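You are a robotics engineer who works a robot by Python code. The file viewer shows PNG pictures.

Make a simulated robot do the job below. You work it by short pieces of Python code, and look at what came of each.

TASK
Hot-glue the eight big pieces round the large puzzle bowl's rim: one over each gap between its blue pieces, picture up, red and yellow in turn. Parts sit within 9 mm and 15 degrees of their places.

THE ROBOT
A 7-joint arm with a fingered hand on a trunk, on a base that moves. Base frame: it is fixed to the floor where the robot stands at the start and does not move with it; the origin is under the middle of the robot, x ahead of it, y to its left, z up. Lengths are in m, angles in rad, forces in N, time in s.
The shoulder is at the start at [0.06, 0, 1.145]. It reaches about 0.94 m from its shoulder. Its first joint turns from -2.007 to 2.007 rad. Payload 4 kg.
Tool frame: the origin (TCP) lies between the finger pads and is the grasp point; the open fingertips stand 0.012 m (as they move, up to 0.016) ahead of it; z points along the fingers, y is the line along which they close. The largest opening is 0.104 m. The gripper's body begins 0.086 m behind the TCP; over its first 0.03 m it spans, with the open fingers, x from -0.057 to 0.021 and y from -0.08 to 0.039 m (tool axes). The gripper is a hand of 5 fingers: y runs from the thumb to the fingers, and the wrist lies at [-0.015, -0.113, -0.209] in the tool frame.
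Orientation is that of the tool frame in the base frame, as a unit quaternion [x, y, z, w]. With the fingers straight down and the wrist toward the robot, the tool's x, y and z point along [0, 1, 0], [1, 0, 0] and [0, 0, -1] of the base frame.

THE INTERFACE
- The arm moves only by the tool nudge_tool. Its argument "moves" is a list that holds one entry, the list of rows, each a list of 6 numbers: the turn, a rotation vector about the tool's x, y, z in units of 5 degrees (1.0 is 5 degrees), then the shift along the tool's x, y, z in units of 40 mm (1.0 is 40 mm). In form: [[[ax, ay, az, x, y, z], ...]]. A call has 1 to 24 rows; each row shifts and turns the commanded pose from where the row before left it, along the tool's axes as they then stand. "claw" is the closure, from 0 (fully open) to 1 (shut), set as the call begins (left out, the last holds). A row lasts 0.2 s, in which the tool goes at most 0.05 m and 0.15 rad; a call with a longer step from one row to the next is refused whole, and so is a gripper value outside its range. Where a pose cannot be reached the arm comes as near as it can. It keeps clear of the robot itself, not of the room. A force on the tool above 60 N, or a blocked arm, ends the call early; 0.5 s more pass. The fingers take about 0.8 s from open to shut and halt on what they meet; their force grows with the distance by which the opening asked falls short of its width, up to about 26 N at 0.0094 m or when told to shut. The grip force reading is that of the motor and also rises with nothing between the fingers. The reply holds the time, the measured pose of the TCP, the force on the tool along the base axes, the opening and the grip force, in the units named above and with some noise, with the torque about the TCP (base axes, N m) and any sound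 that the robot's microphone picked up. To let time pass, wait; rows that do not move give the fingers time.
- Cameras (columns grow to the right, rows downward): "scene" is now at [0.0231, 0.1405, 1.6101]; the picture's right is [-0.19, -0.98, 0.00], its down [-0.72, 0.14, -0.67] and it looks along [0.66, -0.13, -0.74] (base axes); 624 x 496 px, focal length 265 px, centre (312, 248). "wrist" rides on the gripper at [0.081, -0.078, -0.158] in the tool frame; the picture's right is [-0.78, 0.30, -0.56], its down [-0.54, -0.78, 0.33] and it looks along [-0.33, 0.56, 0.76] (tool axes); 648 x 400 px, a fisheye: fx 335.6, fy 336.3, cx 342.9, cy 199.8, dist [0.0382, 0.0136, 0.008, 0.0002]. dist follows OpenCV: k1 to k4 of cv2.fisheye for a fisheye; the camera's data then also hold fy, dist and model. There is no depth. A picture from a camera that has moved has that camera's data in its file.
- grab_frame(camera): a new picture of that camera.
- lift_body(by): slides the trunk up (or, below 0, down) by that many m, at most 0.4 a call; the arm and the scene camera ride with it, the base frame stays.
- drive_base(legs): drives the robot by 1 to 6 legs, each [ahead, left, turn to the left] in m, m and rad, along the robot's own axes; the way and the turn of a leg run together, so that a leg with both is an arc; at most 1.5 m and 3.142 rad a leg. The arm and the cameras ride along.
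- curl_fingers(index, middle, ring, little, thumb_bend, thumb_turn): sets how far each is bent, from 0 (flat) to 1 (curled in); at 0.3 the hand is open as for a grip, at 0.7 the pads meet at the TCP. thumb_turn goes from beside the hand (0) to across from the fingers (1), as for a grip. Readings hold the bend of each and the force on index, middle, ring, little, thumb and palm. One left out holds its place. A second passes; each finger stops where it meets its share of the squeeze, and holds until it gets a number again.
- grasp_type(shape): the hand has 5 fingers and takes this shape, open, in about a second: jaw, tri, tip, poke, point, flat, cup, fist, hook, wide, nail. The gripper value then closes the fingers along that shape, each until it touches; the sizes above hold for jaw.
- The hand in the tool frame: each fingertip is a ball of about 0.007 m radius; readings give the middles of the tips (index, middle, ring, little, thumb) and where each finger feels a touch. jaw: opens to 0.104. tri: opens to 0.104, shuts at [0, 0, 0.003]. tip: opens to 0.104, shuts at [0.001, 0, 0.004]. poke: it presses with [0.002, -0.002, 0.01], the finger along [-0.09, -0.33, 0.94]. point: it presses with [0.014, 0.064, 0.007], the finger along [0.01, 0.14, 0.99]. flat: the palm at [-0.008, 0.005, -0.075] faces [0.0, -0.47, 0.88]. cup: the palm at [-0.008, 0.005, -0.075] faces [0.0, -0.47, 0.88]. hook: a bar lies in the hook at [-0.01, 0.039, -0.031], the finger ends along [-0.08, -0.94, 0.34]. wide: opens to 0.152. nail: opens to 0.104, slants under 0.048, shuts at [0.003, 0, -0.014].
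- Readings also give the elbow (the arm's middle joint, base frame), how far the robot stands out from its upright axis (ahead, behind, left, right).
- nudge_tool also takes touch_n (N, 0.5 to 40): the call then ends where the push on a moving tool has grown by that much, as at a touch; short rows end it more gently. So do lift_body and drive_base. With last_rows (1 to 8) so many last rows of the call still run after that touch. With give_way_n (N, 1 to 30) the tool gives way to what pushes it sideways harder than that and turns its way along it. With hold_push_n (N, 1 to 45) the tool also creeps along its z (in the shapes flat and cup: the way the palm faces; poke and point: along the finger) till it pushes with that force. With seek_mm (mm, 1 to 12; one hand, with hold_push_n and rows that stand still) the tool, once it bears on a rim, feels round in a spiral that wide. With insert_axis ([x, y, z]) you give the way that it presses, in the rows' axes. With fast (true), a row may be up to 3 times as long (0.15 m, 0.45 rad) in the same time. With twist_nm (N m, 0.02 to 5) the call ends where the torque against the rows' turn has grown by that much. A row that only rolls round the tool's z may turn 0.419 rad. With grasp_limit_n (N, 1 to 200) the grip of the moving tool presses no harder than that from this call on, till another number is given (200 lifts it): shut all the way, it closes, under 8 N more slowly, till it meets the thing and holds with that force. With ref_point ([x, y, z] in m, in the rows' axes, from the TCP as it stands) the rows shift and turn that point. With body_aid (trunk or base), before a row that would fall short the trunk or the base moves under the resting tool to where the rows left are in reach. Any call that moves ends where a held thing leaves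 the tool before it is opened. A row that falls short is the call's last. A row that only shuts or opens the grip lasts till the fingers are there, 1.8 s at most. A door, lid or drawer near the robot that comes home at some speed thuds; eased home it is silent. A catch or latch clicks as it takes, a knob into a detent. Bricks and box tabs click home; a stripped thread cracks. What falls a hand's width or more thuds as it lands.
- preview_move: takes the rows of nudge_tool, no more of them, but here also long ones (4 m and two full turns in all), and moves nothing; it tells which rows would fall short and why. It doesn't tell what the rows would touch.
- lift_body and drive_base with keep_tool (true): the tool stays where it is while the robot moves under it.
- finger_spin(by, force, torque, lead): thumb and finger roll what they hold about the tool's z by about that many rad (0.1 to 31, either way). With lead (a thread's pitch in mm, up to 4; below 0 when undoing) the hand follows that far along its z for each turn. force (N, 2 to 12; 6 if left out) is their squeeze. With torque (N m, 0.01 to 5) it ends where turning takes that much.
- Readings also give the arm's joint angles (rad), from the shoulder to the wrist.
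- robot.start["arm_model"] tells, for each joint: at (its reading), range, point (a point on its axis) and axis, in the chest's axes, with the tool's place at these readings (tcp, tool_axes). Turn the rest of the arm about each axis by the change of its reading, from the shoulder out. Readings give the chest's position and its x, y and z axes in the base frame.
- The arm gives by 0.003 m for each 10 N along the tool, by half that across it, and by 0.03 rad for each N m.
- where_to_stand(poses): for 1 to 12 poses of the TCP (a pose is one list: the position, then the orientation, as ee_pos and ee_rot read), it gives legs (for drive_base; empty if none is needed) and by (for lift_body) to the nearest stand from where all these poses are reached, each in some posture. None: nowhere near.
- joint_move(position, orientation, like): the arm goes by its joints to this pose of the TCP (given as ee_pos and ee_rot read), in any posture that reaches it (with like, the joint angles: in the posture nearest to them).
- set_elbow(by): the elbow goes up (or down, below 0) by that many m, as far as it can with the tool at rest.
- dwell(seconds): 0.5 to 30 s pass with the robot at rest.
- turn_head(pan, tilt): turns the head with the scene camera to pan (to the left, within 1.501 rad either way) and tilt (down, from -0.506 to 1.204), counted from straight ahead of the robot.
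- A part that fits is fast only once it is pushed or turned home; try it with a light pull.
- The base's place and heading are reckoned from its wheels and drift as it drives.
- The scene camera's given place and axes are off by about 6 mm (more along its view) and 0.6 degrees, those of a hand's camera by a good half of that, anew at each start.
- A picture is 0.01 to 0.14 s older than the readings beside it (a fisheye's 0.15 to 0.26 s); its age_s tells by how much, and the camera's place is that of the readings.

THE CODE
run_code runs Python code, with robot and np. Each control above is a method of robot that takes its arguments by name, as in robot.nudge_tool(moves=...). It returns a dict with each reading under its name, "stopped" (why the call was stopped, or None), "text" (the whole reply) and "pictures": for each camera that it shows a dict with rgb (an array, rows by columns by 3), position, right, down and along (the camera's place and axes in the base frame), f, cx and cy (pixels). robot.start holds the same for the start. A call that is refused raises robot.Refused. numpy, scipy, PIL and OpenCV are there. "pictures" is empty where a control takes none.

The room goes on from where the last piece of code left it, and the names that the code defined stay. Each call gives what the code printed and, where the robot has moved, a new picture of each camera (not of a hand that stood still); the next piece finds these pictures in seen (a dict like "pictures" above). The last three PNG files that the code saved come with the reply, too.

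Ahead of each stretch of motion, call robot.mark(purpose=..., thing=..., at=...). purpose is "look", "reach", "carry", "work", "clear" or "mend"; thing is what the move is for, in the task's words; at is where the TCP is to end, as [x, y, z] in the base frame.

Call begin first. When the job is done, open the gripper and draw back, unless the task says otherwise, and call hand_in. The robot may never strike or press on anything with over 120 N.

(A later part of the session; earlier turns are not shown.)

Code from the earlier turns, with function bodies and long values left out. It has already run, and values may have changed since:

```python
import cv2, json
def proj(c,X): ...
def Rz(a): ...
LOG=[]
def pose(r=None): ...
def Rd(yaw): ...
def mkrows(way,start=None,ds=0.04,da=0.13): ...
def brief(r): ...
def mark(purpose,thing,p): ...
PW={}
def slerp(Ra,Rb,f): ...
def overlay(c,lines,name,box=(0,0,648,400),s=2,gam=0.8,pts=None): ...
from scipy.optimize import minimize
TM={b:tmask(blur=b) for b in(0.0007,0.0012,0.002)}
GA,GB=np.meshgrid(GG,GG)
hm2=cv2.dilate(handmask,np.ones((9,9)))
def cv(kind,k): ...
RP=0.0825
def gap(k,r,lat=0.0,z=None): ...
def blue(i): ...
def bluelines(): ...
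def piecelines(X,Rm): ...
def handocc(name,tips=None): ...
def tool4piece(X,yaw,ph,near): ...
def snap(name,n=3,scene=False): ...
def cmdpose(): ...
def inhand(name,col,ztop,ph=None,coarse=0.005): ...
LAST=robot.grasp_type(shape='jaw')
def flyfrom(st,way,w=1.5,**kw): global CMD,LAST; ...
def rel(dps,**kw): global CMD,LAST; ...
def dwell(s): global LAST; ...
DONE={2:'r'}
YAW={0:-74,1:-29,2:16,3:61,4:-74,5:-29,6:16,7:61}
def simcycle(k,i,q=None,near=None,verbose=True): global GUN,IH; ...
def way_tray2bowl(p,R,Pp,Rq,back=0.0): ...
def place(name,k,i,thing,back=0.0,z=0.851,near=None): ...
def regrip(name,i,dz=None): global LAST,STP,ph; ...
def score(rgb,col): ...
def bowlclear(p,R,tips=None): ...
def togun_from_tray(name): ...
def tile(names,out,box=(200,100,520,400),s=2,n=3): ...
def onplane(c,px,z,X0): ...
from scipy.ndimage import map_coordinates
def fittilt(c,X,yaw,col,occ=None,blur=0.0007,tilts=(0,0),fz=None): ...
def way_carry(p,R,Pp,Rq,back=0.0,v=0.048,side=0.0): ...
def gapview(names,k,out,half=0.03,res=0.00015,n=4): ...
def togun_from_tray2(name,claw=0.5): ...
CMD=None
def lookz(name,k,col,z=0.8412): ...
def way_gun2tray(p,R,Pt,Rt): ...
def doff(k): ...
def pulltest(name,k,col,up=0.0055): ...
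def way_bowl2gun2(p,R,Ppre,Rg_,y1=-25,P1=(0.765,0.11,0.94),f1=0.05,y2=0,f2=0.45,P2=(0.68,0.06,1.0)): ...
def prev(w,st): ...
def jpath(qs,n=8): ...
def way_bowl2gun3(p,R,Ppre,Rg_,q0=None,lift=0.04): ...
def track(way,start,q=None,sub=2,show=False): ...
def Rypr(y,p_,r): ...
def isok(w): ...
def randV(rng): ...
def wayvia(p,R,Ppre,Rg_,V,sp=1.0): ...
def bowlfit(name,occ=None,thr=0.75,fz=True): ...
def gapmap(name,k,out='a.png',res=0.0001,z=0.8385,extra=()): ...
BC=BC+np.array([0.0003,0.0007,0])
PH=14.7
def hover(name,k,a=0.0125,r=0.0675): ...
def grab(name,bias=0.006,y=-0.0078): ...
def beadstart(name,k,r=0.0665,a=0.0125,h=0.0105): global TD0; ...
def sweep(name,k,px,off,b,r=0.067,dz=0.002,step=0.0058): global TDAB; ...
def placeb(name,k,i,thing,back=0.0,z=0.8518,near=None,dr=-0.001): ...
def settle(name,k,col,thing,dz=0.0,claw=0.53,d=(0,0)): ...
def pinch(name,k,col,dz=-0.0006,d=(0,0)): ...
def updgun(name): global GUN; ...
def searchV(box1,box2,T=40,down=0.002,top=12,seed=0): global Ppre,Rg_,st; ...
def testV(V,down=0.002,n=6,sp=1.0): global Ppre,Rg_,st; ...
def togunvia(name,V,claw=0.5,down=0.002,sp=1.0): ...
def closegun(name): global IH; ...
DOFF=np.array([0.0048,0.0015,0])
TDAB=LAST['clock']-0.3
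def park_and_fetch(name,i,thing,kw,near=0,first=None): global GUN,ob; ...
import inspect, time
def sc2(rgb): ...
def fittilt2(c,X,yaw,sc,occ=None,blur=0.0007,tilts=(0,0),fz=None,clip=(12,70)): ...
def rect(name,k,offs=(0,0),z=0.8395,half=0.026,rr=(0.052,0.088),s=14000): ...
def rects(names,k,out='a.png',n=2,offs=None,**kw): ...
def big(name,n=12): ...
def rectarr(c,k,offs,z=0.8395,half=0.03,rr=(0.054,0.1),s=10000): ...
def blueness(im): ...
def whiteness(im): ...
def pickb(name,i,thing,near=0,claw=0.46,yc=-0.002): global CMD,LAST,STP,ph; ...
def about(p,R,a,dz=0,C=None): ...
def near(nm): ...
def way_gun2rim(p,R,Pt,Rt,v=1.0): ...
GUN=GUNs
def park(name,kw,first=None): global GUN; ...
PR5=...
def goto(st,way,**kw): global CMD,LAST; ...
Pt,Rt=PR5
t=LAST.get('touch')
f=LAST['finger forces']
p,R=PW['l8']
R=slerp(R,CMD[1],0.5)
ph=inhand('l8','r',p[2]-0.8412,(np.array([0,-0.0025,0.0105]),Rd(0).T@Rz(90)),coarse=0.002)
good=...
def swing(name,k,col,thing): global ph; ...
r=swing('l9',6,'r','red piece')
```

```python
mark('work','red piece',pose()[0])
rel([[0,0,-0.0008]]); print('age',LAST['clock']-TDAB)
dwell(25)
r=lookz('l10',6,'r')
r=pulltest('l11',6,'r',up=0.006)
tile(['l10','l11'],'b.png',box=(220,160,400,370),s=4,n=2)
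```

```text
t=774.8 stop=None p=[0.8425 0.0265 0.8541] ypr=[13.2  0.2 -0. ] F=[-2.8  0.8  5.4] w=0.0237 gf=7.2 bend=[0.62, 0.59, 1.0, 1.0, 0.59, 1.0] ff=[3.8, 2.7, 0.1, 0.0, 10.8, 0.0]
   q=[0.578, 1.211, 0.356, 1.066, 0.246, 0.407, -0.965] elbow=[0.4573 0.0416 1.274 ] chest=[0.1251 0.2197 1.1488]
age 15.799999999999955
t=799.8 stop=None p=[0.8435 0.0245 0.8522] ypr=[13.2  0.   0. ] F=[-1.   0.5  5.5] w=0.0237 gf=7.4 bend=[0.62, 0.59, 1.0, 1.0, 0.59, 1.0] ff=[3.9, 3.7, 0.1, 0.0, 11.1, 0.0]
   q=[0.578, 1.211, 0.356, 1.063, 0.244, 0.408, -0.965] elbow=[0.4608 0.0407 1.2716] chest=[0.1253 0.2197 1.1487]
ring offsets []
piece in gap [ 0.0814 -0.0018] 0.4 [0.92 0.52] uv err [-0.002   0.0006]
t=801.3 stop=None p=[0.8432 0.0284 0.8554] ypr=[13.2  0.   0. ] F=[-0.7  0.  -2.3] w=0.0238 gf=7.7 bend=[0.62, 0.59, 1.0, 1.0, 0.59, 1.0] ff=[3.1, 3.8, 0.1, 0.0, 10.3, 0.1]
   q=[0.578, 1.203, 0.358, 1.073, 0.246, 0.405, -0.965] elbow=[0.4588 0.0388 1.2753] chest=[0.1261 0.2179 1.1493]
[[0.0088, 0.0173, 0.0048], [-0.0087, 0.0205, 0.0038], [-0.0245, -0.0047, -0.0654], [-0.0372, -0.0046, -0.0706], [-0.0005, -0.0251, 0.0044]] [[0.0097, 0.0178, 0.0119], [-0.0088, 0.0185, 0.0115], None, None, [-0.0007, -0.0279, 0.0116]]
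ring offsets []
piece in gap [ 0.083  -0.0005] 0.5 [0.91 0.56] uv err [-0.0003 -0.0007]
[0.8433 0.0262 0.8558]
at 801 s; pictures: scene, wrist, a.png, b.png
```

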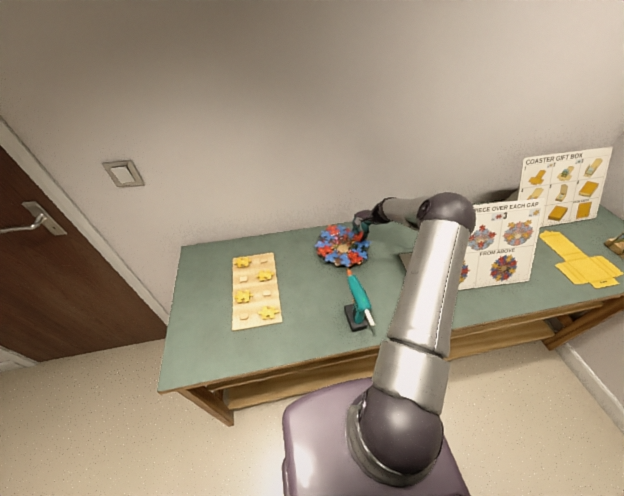

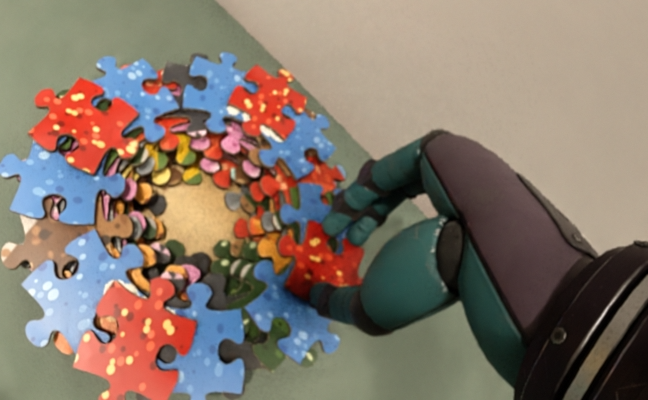

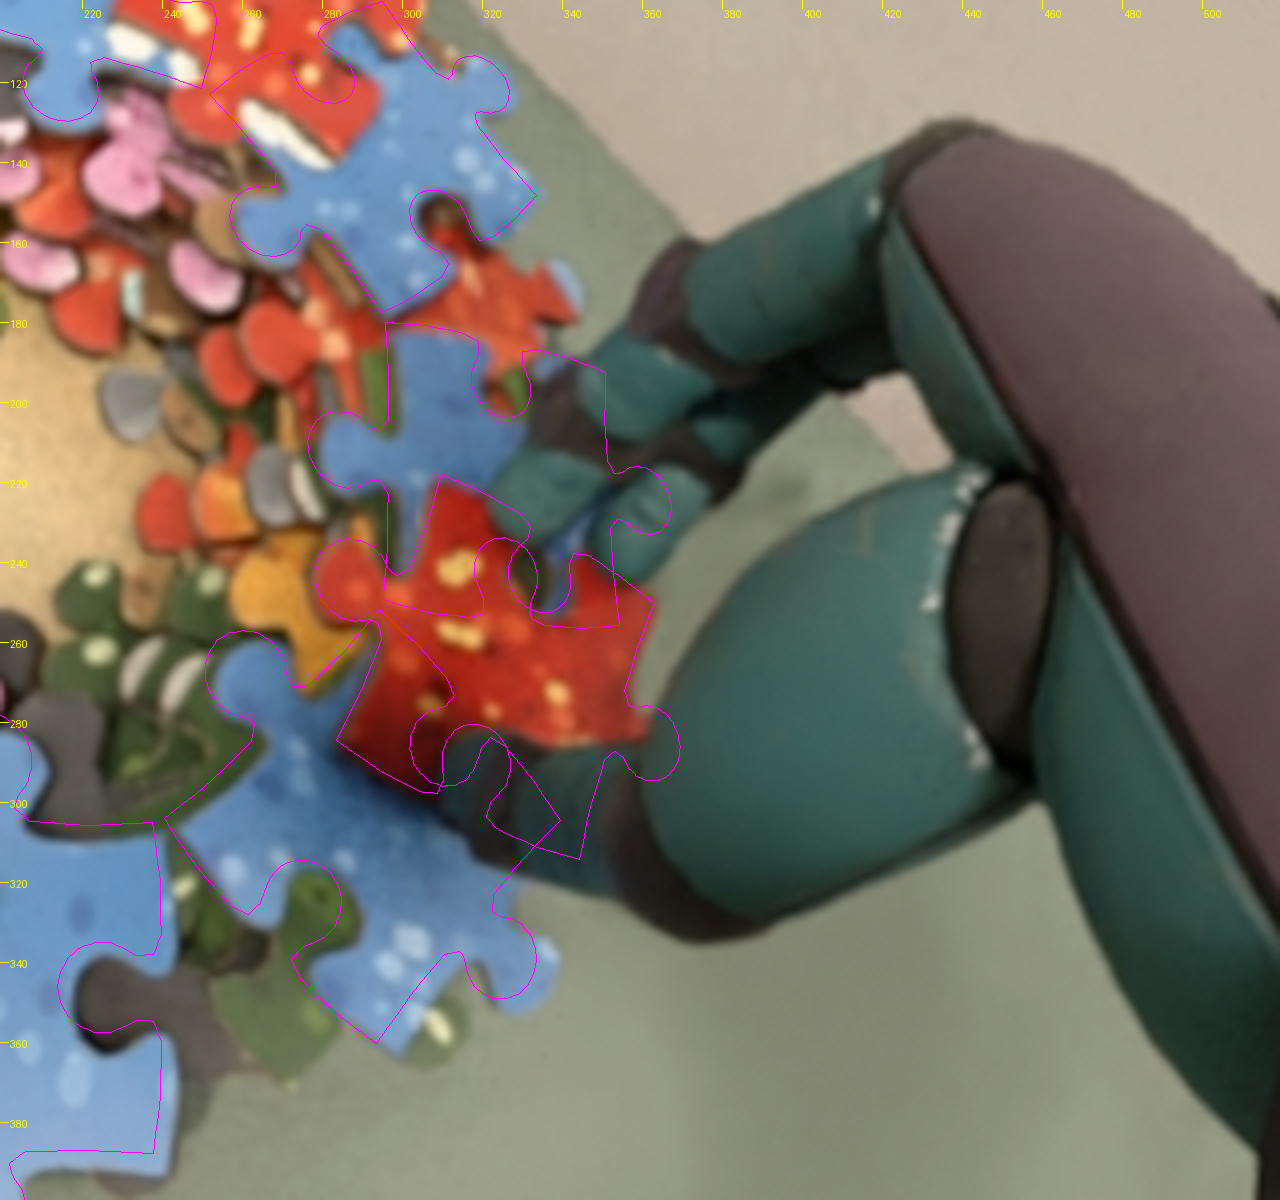

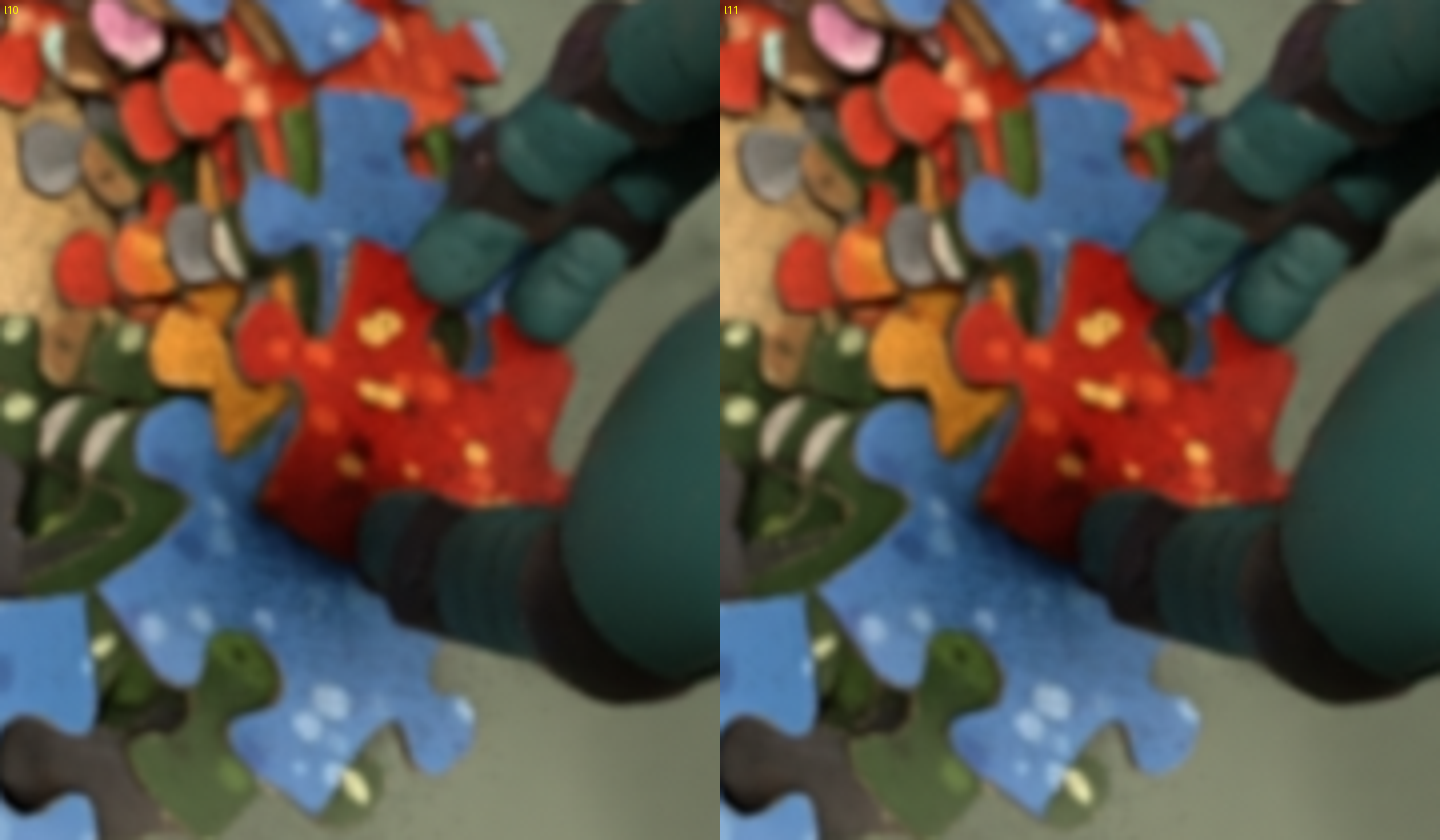

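```python
DONE[6]='r'
snap('m0',3,scene=True); updgun('m0'); print(GUN['tip'])
searchV([(0.76,0.85),(0.03,0.14),(0.92,0.99),(-25,20),(-20,15),(-20,25)],[(0.64,0.73),(0.02,0.09),(0.97,1.02),(-25,15),(-20,15),(10,50)],T=25,down=0.003)
```

```text
scene gun tip [0.6261 0.1485 0.9395] h 4.0 handle [0.5019 0.1397] score 224.3
[0.6291 0.1495 0.9395]
539 tried 505 good
0.09 17 0.7 [[0.77, 0.06, 0.98, 15.79, 1.63, 20.79], [0.67, 0.03, 0.99, 10.18, -19.01, 45.0]] [ 1.5  1.4  0.6  1.6  0.6  1.2 -1.3]
0.04 17 0.8 [[0.79, 0.03, 0.94, 12.59, -17.19, 21.26], [0.68, 0.05, 0.98, 12.41, -13.07, 41.16]] [ 1.5  1.5  0.7  1.6  0.5  1.2 -1.3]
0.08 17 0.8 [[0.84, 0.04, 0.96, 15.2, 2.73, 6.85], [0.69, 0.03, 0.98, 5.12, -11.57, 42.0]] [ 1.5  1.4  0.6  1.6  0.6  1.2 -1.3]
0.07 17 1.0 [[0.82, 0.04, 0.93, 8.3, 4.34, 14.88], [0.72, 0.03, 1.01, 7.46, -11.49, 29.57]] [ 1.5  1.4  0.6  1.6  0.6  1.2 -1.3]
0.12 17 1.0 [[0.81, 0.07, 0.97, 19.15, 6.25, 21.01], [0.69, 0.04, 0.98, 12.7, -13.2, 41.82]] [ 1.5  1.4  0.6  1.6  0.6  1.2 -1.3]
0.03 18 0.7 [[0.85, 0.06, 0.97, 9.19, -14.87, 19.17], [0.69, 0.09, 1.01, 12.9, -13.6, 43.39]] [ 1.5  1.5  0.7  1.6  0.5  1.2 -1.3]
0.12 18 0.7 [[0.77, 0.04, 0.92, 2.25, 7.04, 2.04], [0.68, 0.08, 0.97, 13.7, 2.46, 43.03]] [ 1.5  1.4  0.6  1.6  0.6  1.2 -1.3]
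0.03 18 0.7 [[0.81, 0.05, 0.95, 13.66, -3.61, -4.84], [0.67, 0.08, 0.99, 12.93, -9.07, 40.26]] [ 1.5  1.5  0.7  1.6  0.5  1.2 -1.3]
0.08 18 0.7 [[0.84, 0.08, 0.99, 18.83, -2.37, 13.91], [0.72, 0.05, 1.01, 3.06, -9.71, 40.71]] [ 1.5  1.4  0.6  1.6  0.6  1.2 -1.3]
0.05 18 0.7 [[0.82, 0.06, 0.96, -1.37, -1.39, 20.5], [0.68, 0.08, 1.0, 4.69, -3.52, 35.37]] [ 1.5  1.4  0.6  1.6  0.6  1.2 -1.3]
0.04 18 0.7 [[0.79, 0.09, 0.94, 19.07, -5.05, 16.83], [0.65, 0.09, 1.01, 2.63, -3.13, 37.18]] [ 1.5  1.4  0.6  1.6  0.5  1.2 -1.3]
0.04 18 0.8 [[0.84, 0.11, 0.93, 17.32, -6.25, 8.27], [0.66, 0.06, 0.98, 1.19, -9.29, 49.87]] [ 1.5  1.5  0.7  1.6  0.5  1.2 -1.2]
at 801 s; pictures: none, as the robot has not moved
```

```python
V6=[(0.80,0.055,0.96,12,-3,14),(0.68,0.05,0.99,8,-9,40)]
testV(V6,down=0.003)
for k,i in [(1,0),(3,4),(5,7),(5,3),(3,7)]:
    print('==',k,i); simcycle(k,i)
```

```text
[(0.8, 0.055, 0.96, 12, -3, 14), (0.68, 0.05, 0.99, 8, -9, 40)] [[0.6, 1.2, 0.7], [0.6, 1.2, 0.8], [0.6, 1.2, 0.7], [0.6, 1.2, 0.7], [0.6, 1.2, 0.6], [0.6, 1.2, 0.6]] True
   rows 17 {'table': (57, 16), 'card': (38, 8), 'bowl': (30, 4), 'gun': (38, 16)} ik 0.0002 dq [0.7 0.4 0.5 0.4 0.4 0.6 0.3] q [ 1.51  1.44  0.62  1.6   0.55  1.2  -1.29]
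== 1 0
   rows 19 {'table': (27, 3), 'bowl': (37, 16)} ik 0.0002 dq [0.3 0.2 0.1 0.2 0.4 0.2 0.8] q [0.94 1.21 0.72 1.65 1.19 0.59 0.34]
   rows 10 {'table': (21, 7), 'bowl': (35, 2)} ik 0.0002 dq [0.6 0.3 0.3 0.4 0.8 0.4 1.6] q [ 1.57  1.54  0.7   1.77  0.48  0.97 -1.33]
   rows 15 {'tray': (63, 12), 'gun': (55, 4)} ik 0.0002 dq [2.2 1.  1.6 0.9 0.2 1.1 1.1] q [-0.79  1.26 -0.63  1.1   0.47  0.36  0.37]
   rows 10 {'table': (41, 9), 'tray': (38, 2), 'bowl': (-4, 9)} ik 0.0001 dq [0.5 0.3 0.1 0.4 0.1 0.1 0.1] q [-0.35  1.24 -0.65  1.18  0.54  0.33  0.32]
   elbow [0.5  0.33 1.26]
   rows 19 {'table': (57, 18), 'card': (49, 11), 'bowl': (26, 4), 'gun': (41, 18)} ik 0.0002 dq [1.8 0.9 1.8 0.8 0.1 0.7 1.3] q [ 1.59  1.51  0.74  1.6   0.41  1.14 -1.19]
   elbow [ 0.18 -0.13  1.17]
== 3 4
   rows 19 {'table': (27, 3), 'bowl': (37, 16)} ik 0.0001 dq [0.2 0.2 0.1 0.1 0.3 0.1 0.7] q [1.15 1.13 0.68 1.85 1.15 0.67 0.23]
   rows 10 {'table': (21, 7), 'bowl': (35, 2)} ik 0.0002 dq [0.4 0.4 0.2 0.3 0.7 0.4 1.4] q [ 1.57  1.54  0.7   1.77  0.48  0.97 -1.33]
   rows 15 {'tray': (61, 12), 'gun': (55, 4)} ik 0.0002 dq [2.4 1.  1.6 0.4 0.8 1.1 1. ] q [-1.15  1.08 -0.71  1.68  0.86  0.13  0.12]
   rows 10 {'table': (41, 9), 'tray': (39, 2), 'bowl': (-4, 9), 'gun': (62, 9)} ik 0.0001 dq [3.  0.9 2.3 0.9 2.1 1.5 1.5] q [ 0.83  1.31  0.93  1.31 -0.38  0.7  -1.26]
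   elbow [ 0.41 -0.03  1.23]
   rows 18 {'table': (57, 17), 'card': (16, 8), 'bowl': (28, 4), 'gun': (41, 17)} ik 0.0002 dq [0.4 0.2 0.2 0.3 0.4 0.5 0.2] q [ 1.69  1.61  0.89  1.6   0.2   1.1  -1.03]
   elbow [ 0.14 -0.13  1.13]
== 5 7
   rows 20 {'table': (27, 3), 'bowl': (37, 17)} ik 0.0002 dq [0.2 0.2 0.2 0.1 1.1 0.4 0.5] q [ 1.32  1.36  0.99  1.88  2.04  0.28 -0.61]
   rows 10 {'table': (23, 7), 'bowl': (37, 2)} ik 0.0001 dq [0.5 0.3 0.4 0.4 1.7 0.8 0.9] q [ 1.54  1.51  0.66  1.77  0.54  0.99 -1.38]
   rows 14 {'tray': (65, 11), 'gun': (48, 8)} ik 0.0002 dq [2.2 1.  1.2 0.7 1.1 1.1 0.6] q [-0.35  0.81  0.29  2.05  1.13 -0.62 -0.62]
   rows 11 {'table': (41, 10), 'tray': (38, 2), 'bowl': (-4, 10), 'gun': (49, 4)} ik 0.0002 dq [0.7 0.7 1.7 0.8 1.  1.2 0.8] q [-0.07  1.08 -0.53  1.47  1.38  0.19 -0.85]
   elbow [0.49 0.24 1.31]
   rows 18 {'table': (57, 17), 'card': (49, 10), 'bowl': (28, 4), 'gun': (41, 17)} ik 0.0002 dq [0.6 0.5 0.5 0.3 0.4 0.9 0.9] q [ 0.85  1.29 -0.19  1.6   1.28  1.73 -1.69]
   elbow [ 0.41 -0.04  1.24]
== 5 3
   rows 20 {'table': (27, 3), 'bowl': (37, 17)} ik 0.0002 dq [0.2 0.2 0.2 0.1 1.1 0.4 0.5] q [ 1.32  1.36  0.99  1.88  2.04  0.28 -0.61]
   rows 10 {'table': (23, 7), 'bowl': (37, 2)} ik 0.0001 dq [0.5 0.3 0.4 0.4 1.7 0.8 0.9] q [ 1.54  1.51  0.66  1.77  0.54  0.99 -1.38]
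   rows 14 {'tray': (64, 11), 'gun': (55, 4)} ik 0.0002 dq [2.2 1.  1.6 0.3 0.5 1.1 1. ] q [-0.68  1.   -0.39  1.59  0.65  0.02 -0.1 ]
   rows 11 {'table': (41, 10), 'tray': (37, 2), 'bowl': (-4, 10)} ik 0.0001 dq [0.7 0.3 0.1 0.3 0.1 0.2 0.1] q [ 0.08  1.02 -0.3   1.47  0.59  0.06 -0.21]
   elbow [0.48 0.19 1.33]
   rows 18 {'table': (57, 17), 'card': (49, 10), 'bowl': (28, 4), 'gun': (41, 17)} ik 0.0002 dq [1.3 0.5 1.4 0.3 0.1 0.7 0.7] q [ 1.57  1.49  0.71  1.6   0.45  1.16 -1.21]
   elbow [ 0.19 -0.13  1.17]
== 3 7
   rows 19 {'table': (27, 3), 'bowl': (37, 16)} ik 0.0001 dq [0.2 0.2 0.1 0.1 0.3 0.1 0.7] q [1.15 1.13 0.68 1.85 1.15 0.67 0.23]
   rows 10 {'table': (21, 7), 'bowl': (35, 2)} ik 0.0002 dq [0.4 0.4 0.2 0.3 0.7 0.4 1.4] q [ 1.57  1.54  0.7   1.77  0.48  0.97 -1.33]
   rows 14 {'tray': (65, 11), 'gun': (48, 8)} ik 0.0002 dq [2.3 1.  1.4 0.7 1.2 1.1 0.7] q [-0.41  0.8   0.21  2.05  1.13 -0.58 -0.58]
   rows 10 {'table': (41, 9), 'tray': (38, 2), 'bowl': (-4, 9), 'gun': (62, 5)} ik 0.0001 dq [2.2 1.  1.3 1.2 2.4 1.7 1.2] q [ 0.81  1.29  0.88  1.31 -0.3   0.69 -1.31]
   elbow [ 0.42 -0.03  1.24]
   rows 18 {'table': (57, 17), 'card': (16, 8), 'bowl': (28, 4), 'gun': (41, 17)} ik 0.0002 dq [0.4 0.2 0.2 0.3 0.3 0.5 0.2] q [ 1.66  1.58  0.84  1.6   0.27  1.11 -1.08]
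   elbow [ 0.15 -0.13  1.14]
at 801 s; pictures: scene, wrist
```

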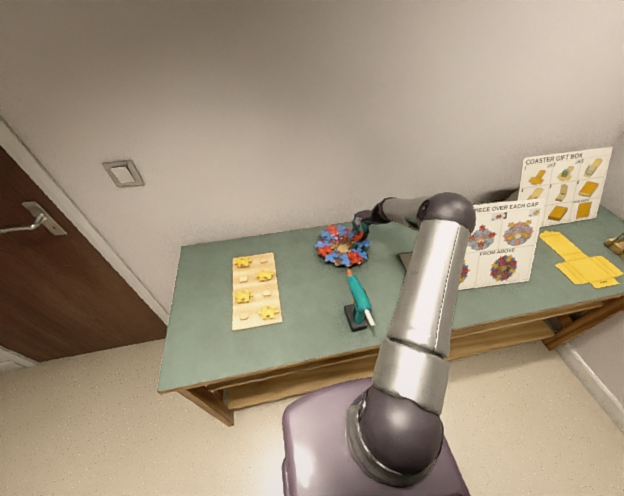

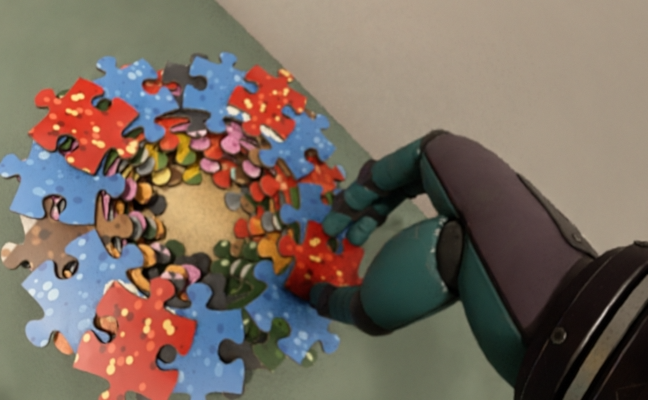

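```python
V6=[(0.80,0.068,0.96,12,-3,14),(0.68,0.06,0.995,8,-9,40)]
mark('clear','red piece',pose()[0])
ok=togunvia('m1',V6,claw=0.55,down=0.003); print(ok,GUN['tip'])
```

```text
rows 17 {'table': (57, 16), 'card': (48, 4), 'bowl': (30, 4), 'gun': (38, 16)} ik 0.0002 dq [0.7 0.4 0.5 0.5 0.4 0.6 0.3] q [ 1.51  1.44  0.63  1.6   0.55  1.2  -1.29]
t=806.7 stop=None p=[0.5099 0.0737 0.8887] ypr=[  6.3 -11.   74.8] F=[ 0.2 -0.4  0.4] w=0.0466 gf=0.1 bend=[0.52, 0.52, 0.95, 0.96, 0.53, 1.0] ff=[0.1, 0.0, 0.1, 0.0, 0.1, 0.0]
   q=[1.501, 1.456, 0.621, 1.583, 0.548, 1.206, -1.302] elbow=[ 0.2093 -0.1274  1.189 ] chest=[0.1242 0.2181 1.1501]
   err mm [ 0.   0.1 -0.8] deg [ 0.07 -0.33  0.24]
   rows 17  took 5.4
t=807.6 stop=None p=[0.5101 0.0737 0.8885] ypr=[  6.3 -11.   74.8] F=[ 0.1 -0.7 -0.2] w=0.0965 gf=0.1 bend=[0.31, 0.31, 0.36, 0.4, 0.33, 0.98] ff=[0.0, 0.0, 0.1, 0.0, 0.1, 0.1]
   q=[1.501, 1.456, 0.621, 1.583, 0.548, 1.206, -1.302] elbow=[ 0.2082 -0.1282  1.1878] chest=[0.1243 0.218  1.1501]
track [0.6285 0.1508 0.9395] [3.4 0.  0. ] n 104 / 104 med 0.25 inl 0.98
True [0.6285 0.1508 0.9395]
at 808 s; pictures: scene, wrist, a.png
```

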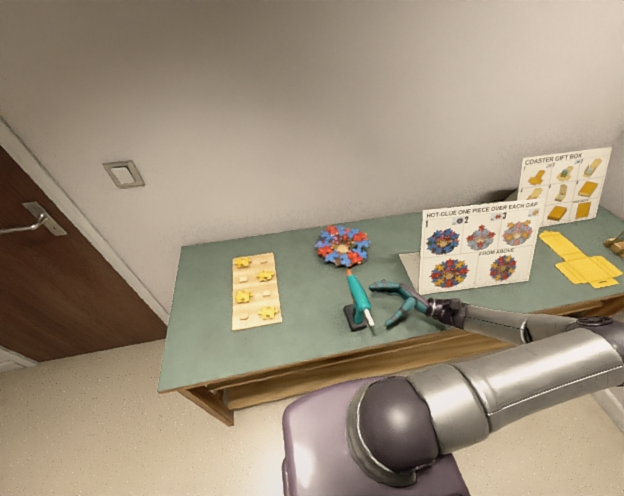

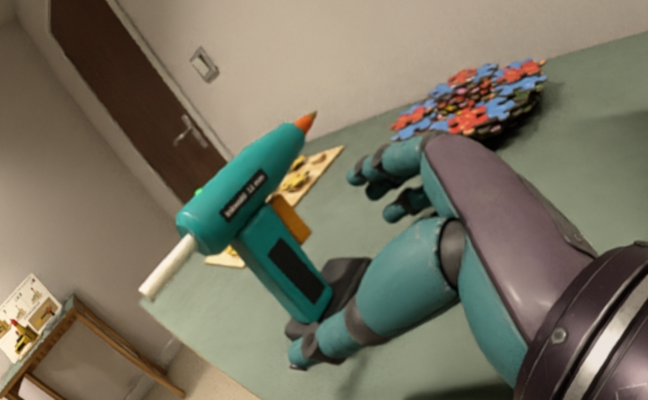

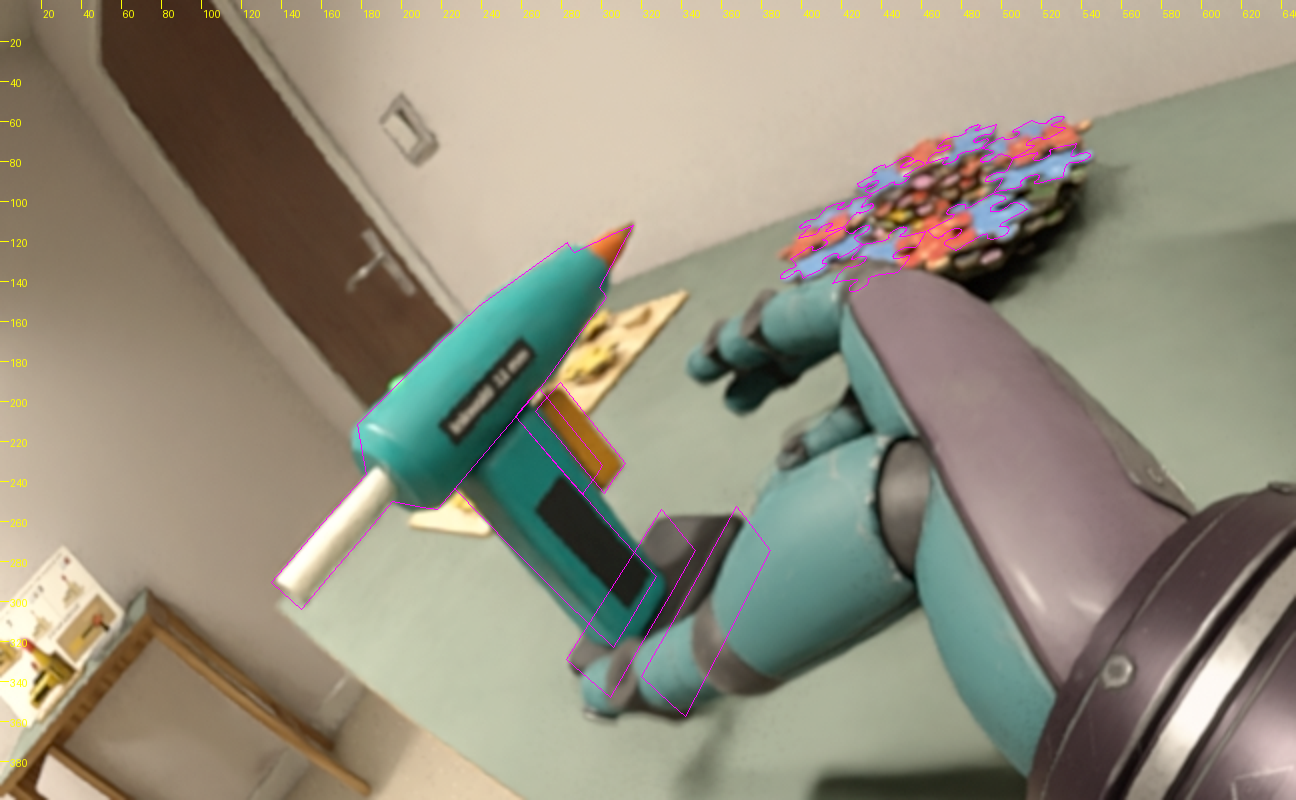

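```python
ok=grab('m2',bias=0.0025,y=-0.007); print(ok)
if ok: print(hover('m3',1,a=-0.0135,r=0.066))
```

```text
t=809.5 stop=None p=[0.5031 0.137  0.8719] ypr=[  6.3 -11.   74.8] F=[-0.1 -0.3 -0.8] w=0.0968 gf=0.0 bend=[0.31, 0.3, 0.3, 0.3, 0.33, 0.97] ff=[0.0, 0.0, 0.0, 0.0, 0.0, 0.1]
   q=[1.501, 1.503, 0.628, 1.73, 0.564, 1.044, -1.4] elbow=[ 0.2068 -0.1292  1.1722] chest=[0.1243 0.2182 1.1501]
   err mm [-2.3 -0.3 -0.6] deg [ 0.07 -0.33  0.01]
   rows 6  took 1.9
   offset [ 0.0002 -0.0071  0.0024]
t=813.8 stop=None p=[0.5032 0.1376 0.8715] ypr=[  6.1 -10.4  75.1] F=[ 0.3 -0.6  1. ] w=0.0438 gf=7.5 bend=[0.41, 0.6, 0.55, 0.55, 0.56, 1.0] ff=[3.8, 2.5, 0.0, 0.1, 6.5, 0.1]
   q=[1.499, 1.501, 0.627, 1.731, 0.565, 1.042, -1.393] elbow=[ 0.2069 -0.1304  1.1753] chest=[0.1244 0.2182 1.1501]
[[0.0057, 0.0444, 0.0044], [-0.0107, 0.0206, 0.0041], [-0.0281, 0.0275, 0.0007], [-0.0427, 0.0294, -0.0124], [0.0003, -0.0239, 0.0021]] [[0.0067, 0.0389, 0.0043], [-0.0087, 0.0149, 0.0044], None, None, [-0.001, -0.0191, 0.0026]]
track [0.6279 0.1486 0.9406] [ 3.  -0.   0.5] n 96 / 104 med 0.27 inl 0.98
   tip px [359.5  66.5]
fingers on gun [[-0.0807, 0.0027, -0.0556], [-0.1011, -0.0031, -0.0753], [-0.1468, -0.0047, -0.0723]]
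True
   rows 19 {'table': (28, 3), 'bowl': (36, 16)} ik 0.0002 dq [0.3 0.2 0.1 0.2 0.4 0.2 0.8] q [0.88 1.16 0.62 1.58 1.19 0.69 0.39]
t=818.1 stop=None p=[0.7844 0.1766 0.9736] ypr=[  9.6  68.8 136.2] F=[-0.2 -0.1 -3.9] w=0.0413 gf=14.3 bend=[0.42, 0.59, 0.56, 0.55, 0.57, 1.0] ff=[6.6, 7.5, 0.0, 0.1, 10.6, 0.0]
   q=[0.887, 1.173, 0.628, 1.573, 1.185, 0.684, 0.372] elbow=[ 0.3884 -0.0299  1.286 ] chest=[0.1267 0.2184 1.1497]
   err mm [ 1.  -1.7 -1.3] deg [ 0.09 -0.34 -0.37]
   rows 19  took 4.3
[[0.0061, 0.0432, 0.0037], [-0.0116, 0.021, 0.0045], [-0.0282, 0.0265, 0.0011], [-0.043, 0.0282, -0.0118], [-0.0005, -0.0229, 0.0016]] [[0.0061, 0.0379, 0.0039], [-0.0102, 0.0166, 0.004], None, None, [-0.0008, -0.0171, 0.0022]]
track [0.8608 0.1481 0.8584] [28.8 75.5 75.5] n 93 / 104 med 0.25 inl 0.97
   tip px [353.1  64.5]
tip in gap [ 0.06   -0.0136  0.0202]
fingers on gun [[-0.0844, 0.0007, -0.0552], [-0.1037, -0.0033, -0.0756], [-0.1486, -0.0068, -0.0704]]
ring offsets []
m3 n 0 bowl dx,dy,dphi,dz [0. 0. 0. 0.] rms 0.0
[0. 0. 0. 0.]
at 818 s; pictures: scene, wrist, a.png, b.png
```

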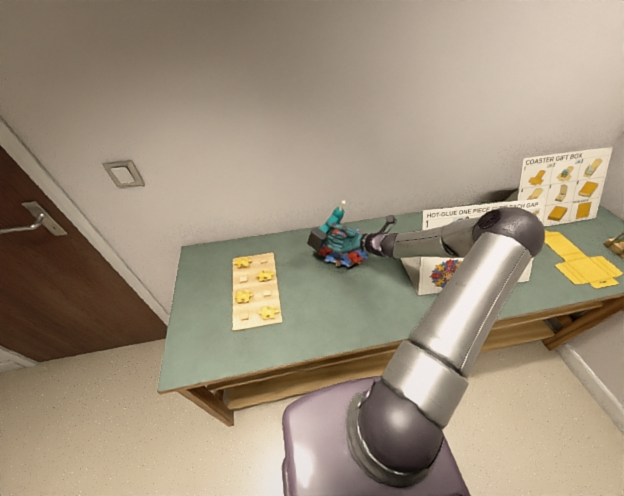

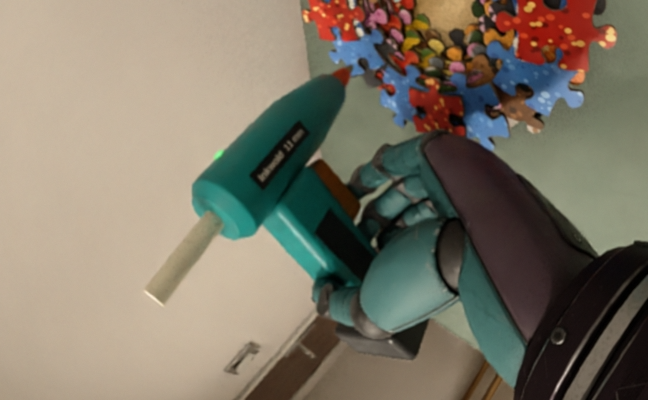

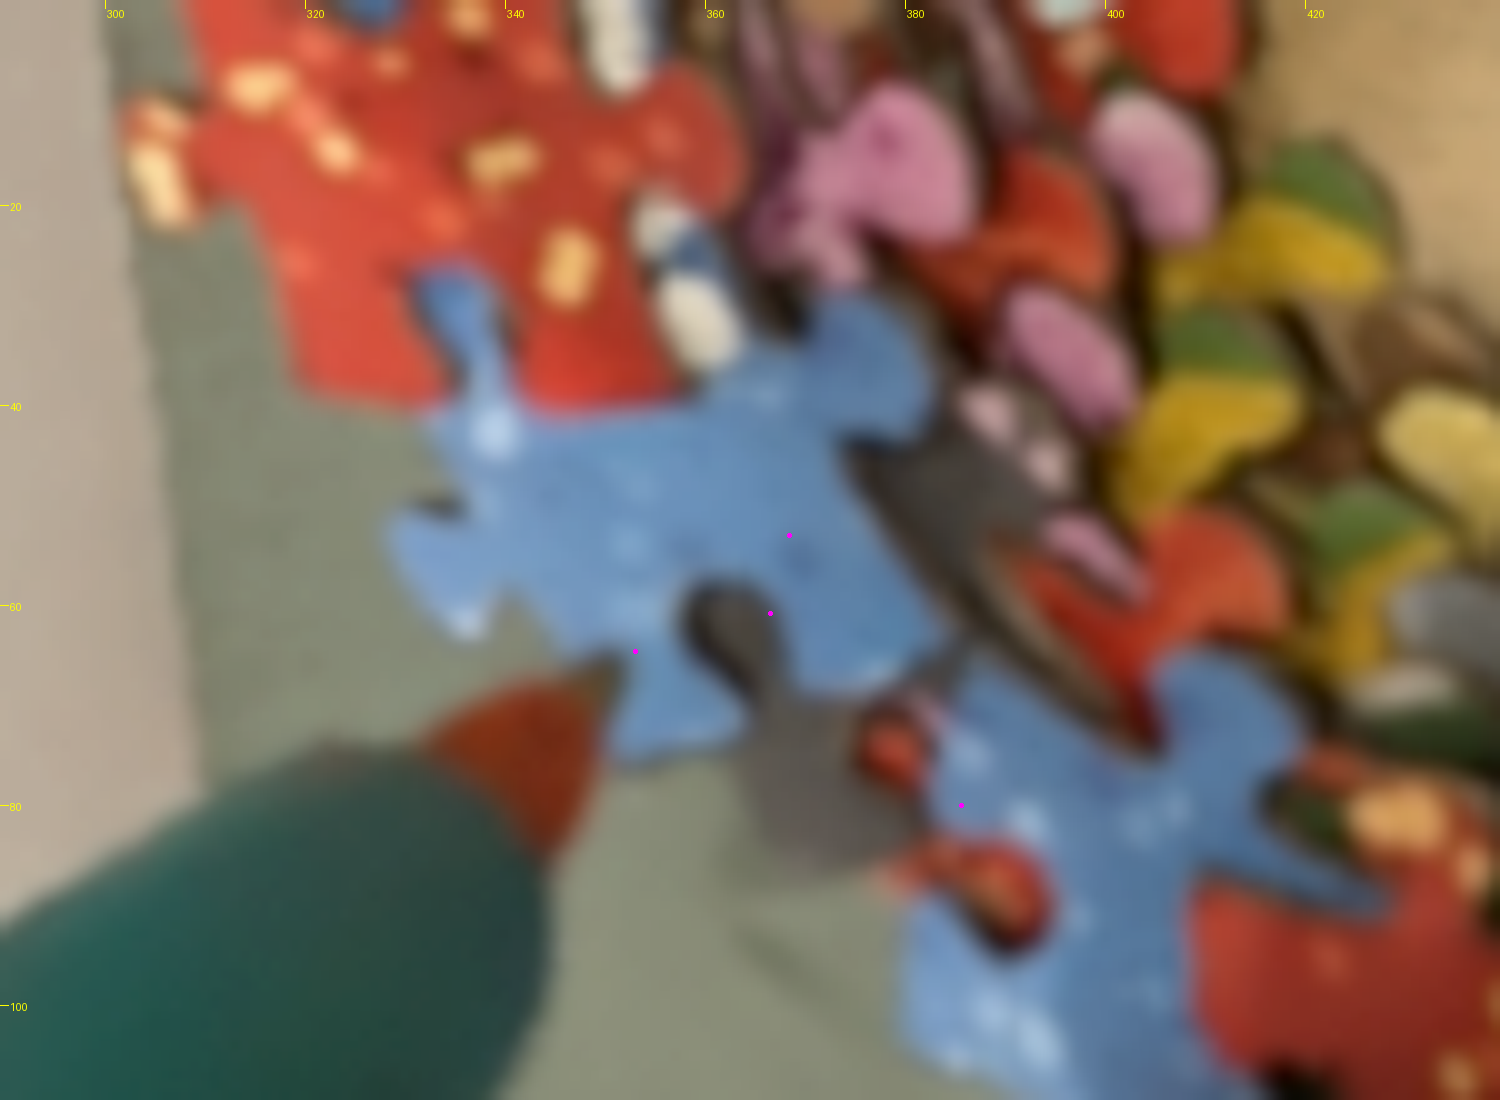

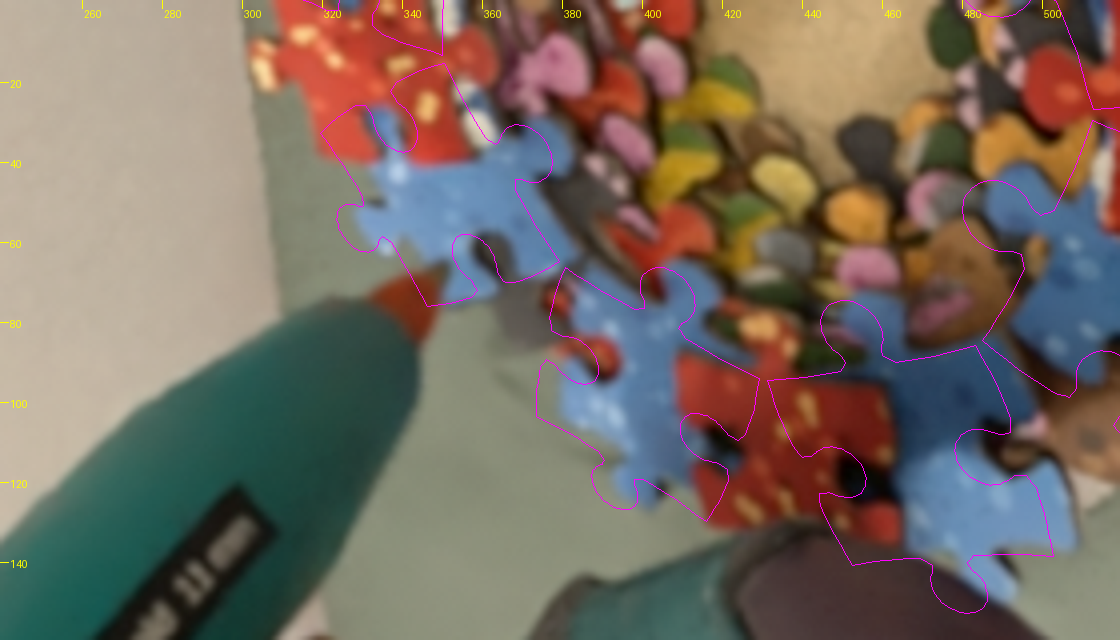

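```python
from matplotlib.path import Path as _P
```

```text
Traceback (most recent call last):
  File "code311", line 1, in <module>
    from matplotlib.path import Path as _P
ModuleNotFoundError: No module named 'matplotlib'
at 818 s; pictures: none, as the robot has not moved
```

```python
def _inside(Xs,poly,marg):
    P_=(poly[:,:2]*1e4).astype(np.float32); return np.array([cv2.pointPolygonTest(P_,(float(x[0]*1e4),float(x[1]*1e4)),True)>-marg*1e4 for x in Xs])
_BP={}
def bluepts(cover):
    key=tuple(sorted(cover))
    if key not in _BP:
        m,band=TM[0.0007]; P3=np.c_[GA[band],GB[band],0*GA[band]][::5]; t=m[band][::5]; Xs=[];ts=[]
        for i in range(8):
            X,yaw=blue(i); Q=X+P3@Rz(yaw).T; keep=np.ones(len(Q),bool)
            for k in range(8):
                if np.linalg.norm(gap(k,RP)-X)>0.05: continue
                if k in cover: keep&=~_inside(Q,piecelines(gap(k,RP),Rz(PH+45*k)),0.0045)
                g=(Q-BC)@Rz(PH+45*k); keep&=~((g[:,0]>0.04)&(g[:,0]<0.063)&(np.abs(g[:,1])<0.004))
            Xs.append(Q[keep]); ts.append(t[keep])
        _BP[key]=((np.vstack(Xs)-BC)@Rz(PH),np.concatenate(ts))
    return _BP[key]
def bowlfit2(name,occ=None,cover=None,fz=False,show=None,x0=(0,0,0),rmax=0.3,quiet=False):
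    c=cv('W',name); occ=handocc(name) if occ is None else occ
    L,t=bluepts(list(DONE) if cover is None else cover); sc=score(c['rgb'],'b')
    def px_(x): return proj(c,BC+np.r_[x[:2],x[3]*fz]*0.001+L@Rz(PH+x[2]).T)
    px=px_(np.r_[x0,0]); ok=(px[:,0]>5)&(px[:,0]<642)&(px[:,1]>5)&(px[:,1]<394)
    ok&=cv2.dilate(occ,np.ones((7,7),np.uint8))[np.clip(px[:,1].astype(int),0,399),np.clip(px[:,0].astype(int),0,647)]==0
    ok&=np.linalg.norm(BC+L@Rz(PH).T-c['position'],axis=1)<rmax
    L=L[ok]; t=t[ok]; px=px[ok]
    lo,hi=np.percentile(map_coordinates(sc,[px[:,1],px[:,0]],order=1),[35,70]); sc=np.clip(sc,lo,hi)
    def f(x):
        px=px_(x); return -np.corrcoef(map_coordinates(sc,[px[:,1],px[:,0]],order=1,mode='nearest'),t)[0,1]
    xs=min(([x0[0]+i,x0[1]+j,x0[2],0.] for i in(-4,-2,0,2,4) for j in(-4,-2,0,2,4)),key=lambda x:f(np.array(x)))
    s=minimize(f,xs,method='Nelder-Mead',options=dict(initial_simplex=np.array(xs)+np.vstack([np.zeros(4),np.eye(4)*1.0]),xatol=0.05,fatol=1e-5)); x=s.x*[1,1,1,fz]
    if not quiet: print(name,'bowl dx,dy,dphi,dz',x.round(2),'corr',round(-s.fun,2),'n',len(t))
    if show: overlay(c,[BC+np.r_[x[:2],x[3]]*0.001+(B-BC)@Rz(x[2]).T for B in bluelines()],'b.png',box=show,s=4)
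    return x
t0=time.time()
for nm,cov in [('k3',[0,2,4,6]),('k5',[0,2,4,6]),('k10',[0,2,4,5]),('l6',[0,2,4,5]),('l7',[0,2,4,5]),('l9c',[0,2,4,6]),('l10',[0,2,4,6])]: bowlfit2(nm,cover=cov)
for nm,cov in [('j6',[0,2,4]),('j7',[0,2,4]),('l2',[0,2,4,5]),('l4',[0,2,4,5]),('l4s',[0,2,4,5])]: bowlfit2(nm,hm2,cover=cov)
bowlfit2('m1')
off=bowlfit2('m3',hm2,show=(240,0,520,160)); print(time.time()-t0)
```

```text
k3 bowl dx,dy,dphi,dz [-1.05  0.21  0.29  0.  ] corr 0.87 n 11829
k5 bowl dx,dy,dphi,dz [-1.53 -0.62  0.22  0.  ] corr 0.87 n 11887
k10 bowl dx,dy,dphi,dz [-1.86 -2.74  0.35  0.  ] corr 0.88 n 11959
l6 bowl dx,dy,dphi,dz [-2.14 -2.73  0.41  0.  ] corr 0.88 n 12551
l7 bowl dx,dy,dphi,dz [-0.35 -1.22  0.33  0.  ] corr 0.87 n 11984
l9c bowl dx,dy,dphi,dz [-1.52 -1.19 -0.5   0.  ] corr 0.89 n 11853
l10 bowl dx,dy,dphi,dz [-1.05 -1.27  0.01 -0.  ] corr 0.88 n 11791
j6 bowl dx,dy,dphi,dz [-1.51 -1.73  0.36 -0.  ] corr 0.82 n 6274
j7 bowl dx,dy,dphi,dz [-0.9  -1.42  0.44  0.  ] corr 0.81 n 6283
l2 bowl dx,dy,dphi,dz [-3.05 -1.88  0.37  0.  ] corr 0.84 n 5316
l4 bowl dx,dy,dphi,dz [-2.63 -3.02  0.42  0.  ] corr 0.79 n 5379
l4s bowl dx,dy,dphi,dz [-2.59 -1.28  0.81  0.  ] corr 0.74 n 3226
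Traceback (most recent call last):
  File "code312", line 36, in <module>
    bowlfit2('m1')
    ~~~~~~~~^^^^^^
  File "code312", line 25, in bowlfit2
    lo,hi=np.percentile(map_coordinates(sc,[px[:,1],px[:,0]],order=1),[35,70]); sc=np.clip(sc,lo,hi)
          ~~~~~~~~~~~~~^^^^^^^^^^^^^^^^^^^^^^^^^^^^^^^^^^^^^^^^^^^^^^^^^^^^^^^
IndexError: index -1 is out of bounds for axis 0 with size 0
at 818 s; pictures: none, as the robot has not moved
```

```python
off=bowlfit2('m3',hm2,show=(240,0,520,160)); print(bowlfit2('m3',hm2,fz=True))
snap('m3b',8); print(PW['m3b'][0],PW['m3'][0]); bowlfit2('m3b',hm2); print(DOFF)
```

```text
m3 bowl dx,dy,dphi,dz [-3.03 -3.29  1.2   0.  ] corr 0.88 n 5326
m3 bowl dx,dy,dphi,dz [-1.81 -0.49  1.1  -3.86] corr 0.91 n 5326
[-1.8107 -0.4876  1.1048 -3.8553]
[0.7833 0.1768 0.9746] [0.7833 0.1768 0.9746]
m3b bowl dx,dy,dphi,dz [-3.04 -3.31  1.19  0.  ] corr 0.88 n 5326
[0.0048 0.0015 0.    ]
at 818 s; pictures: b.png
```

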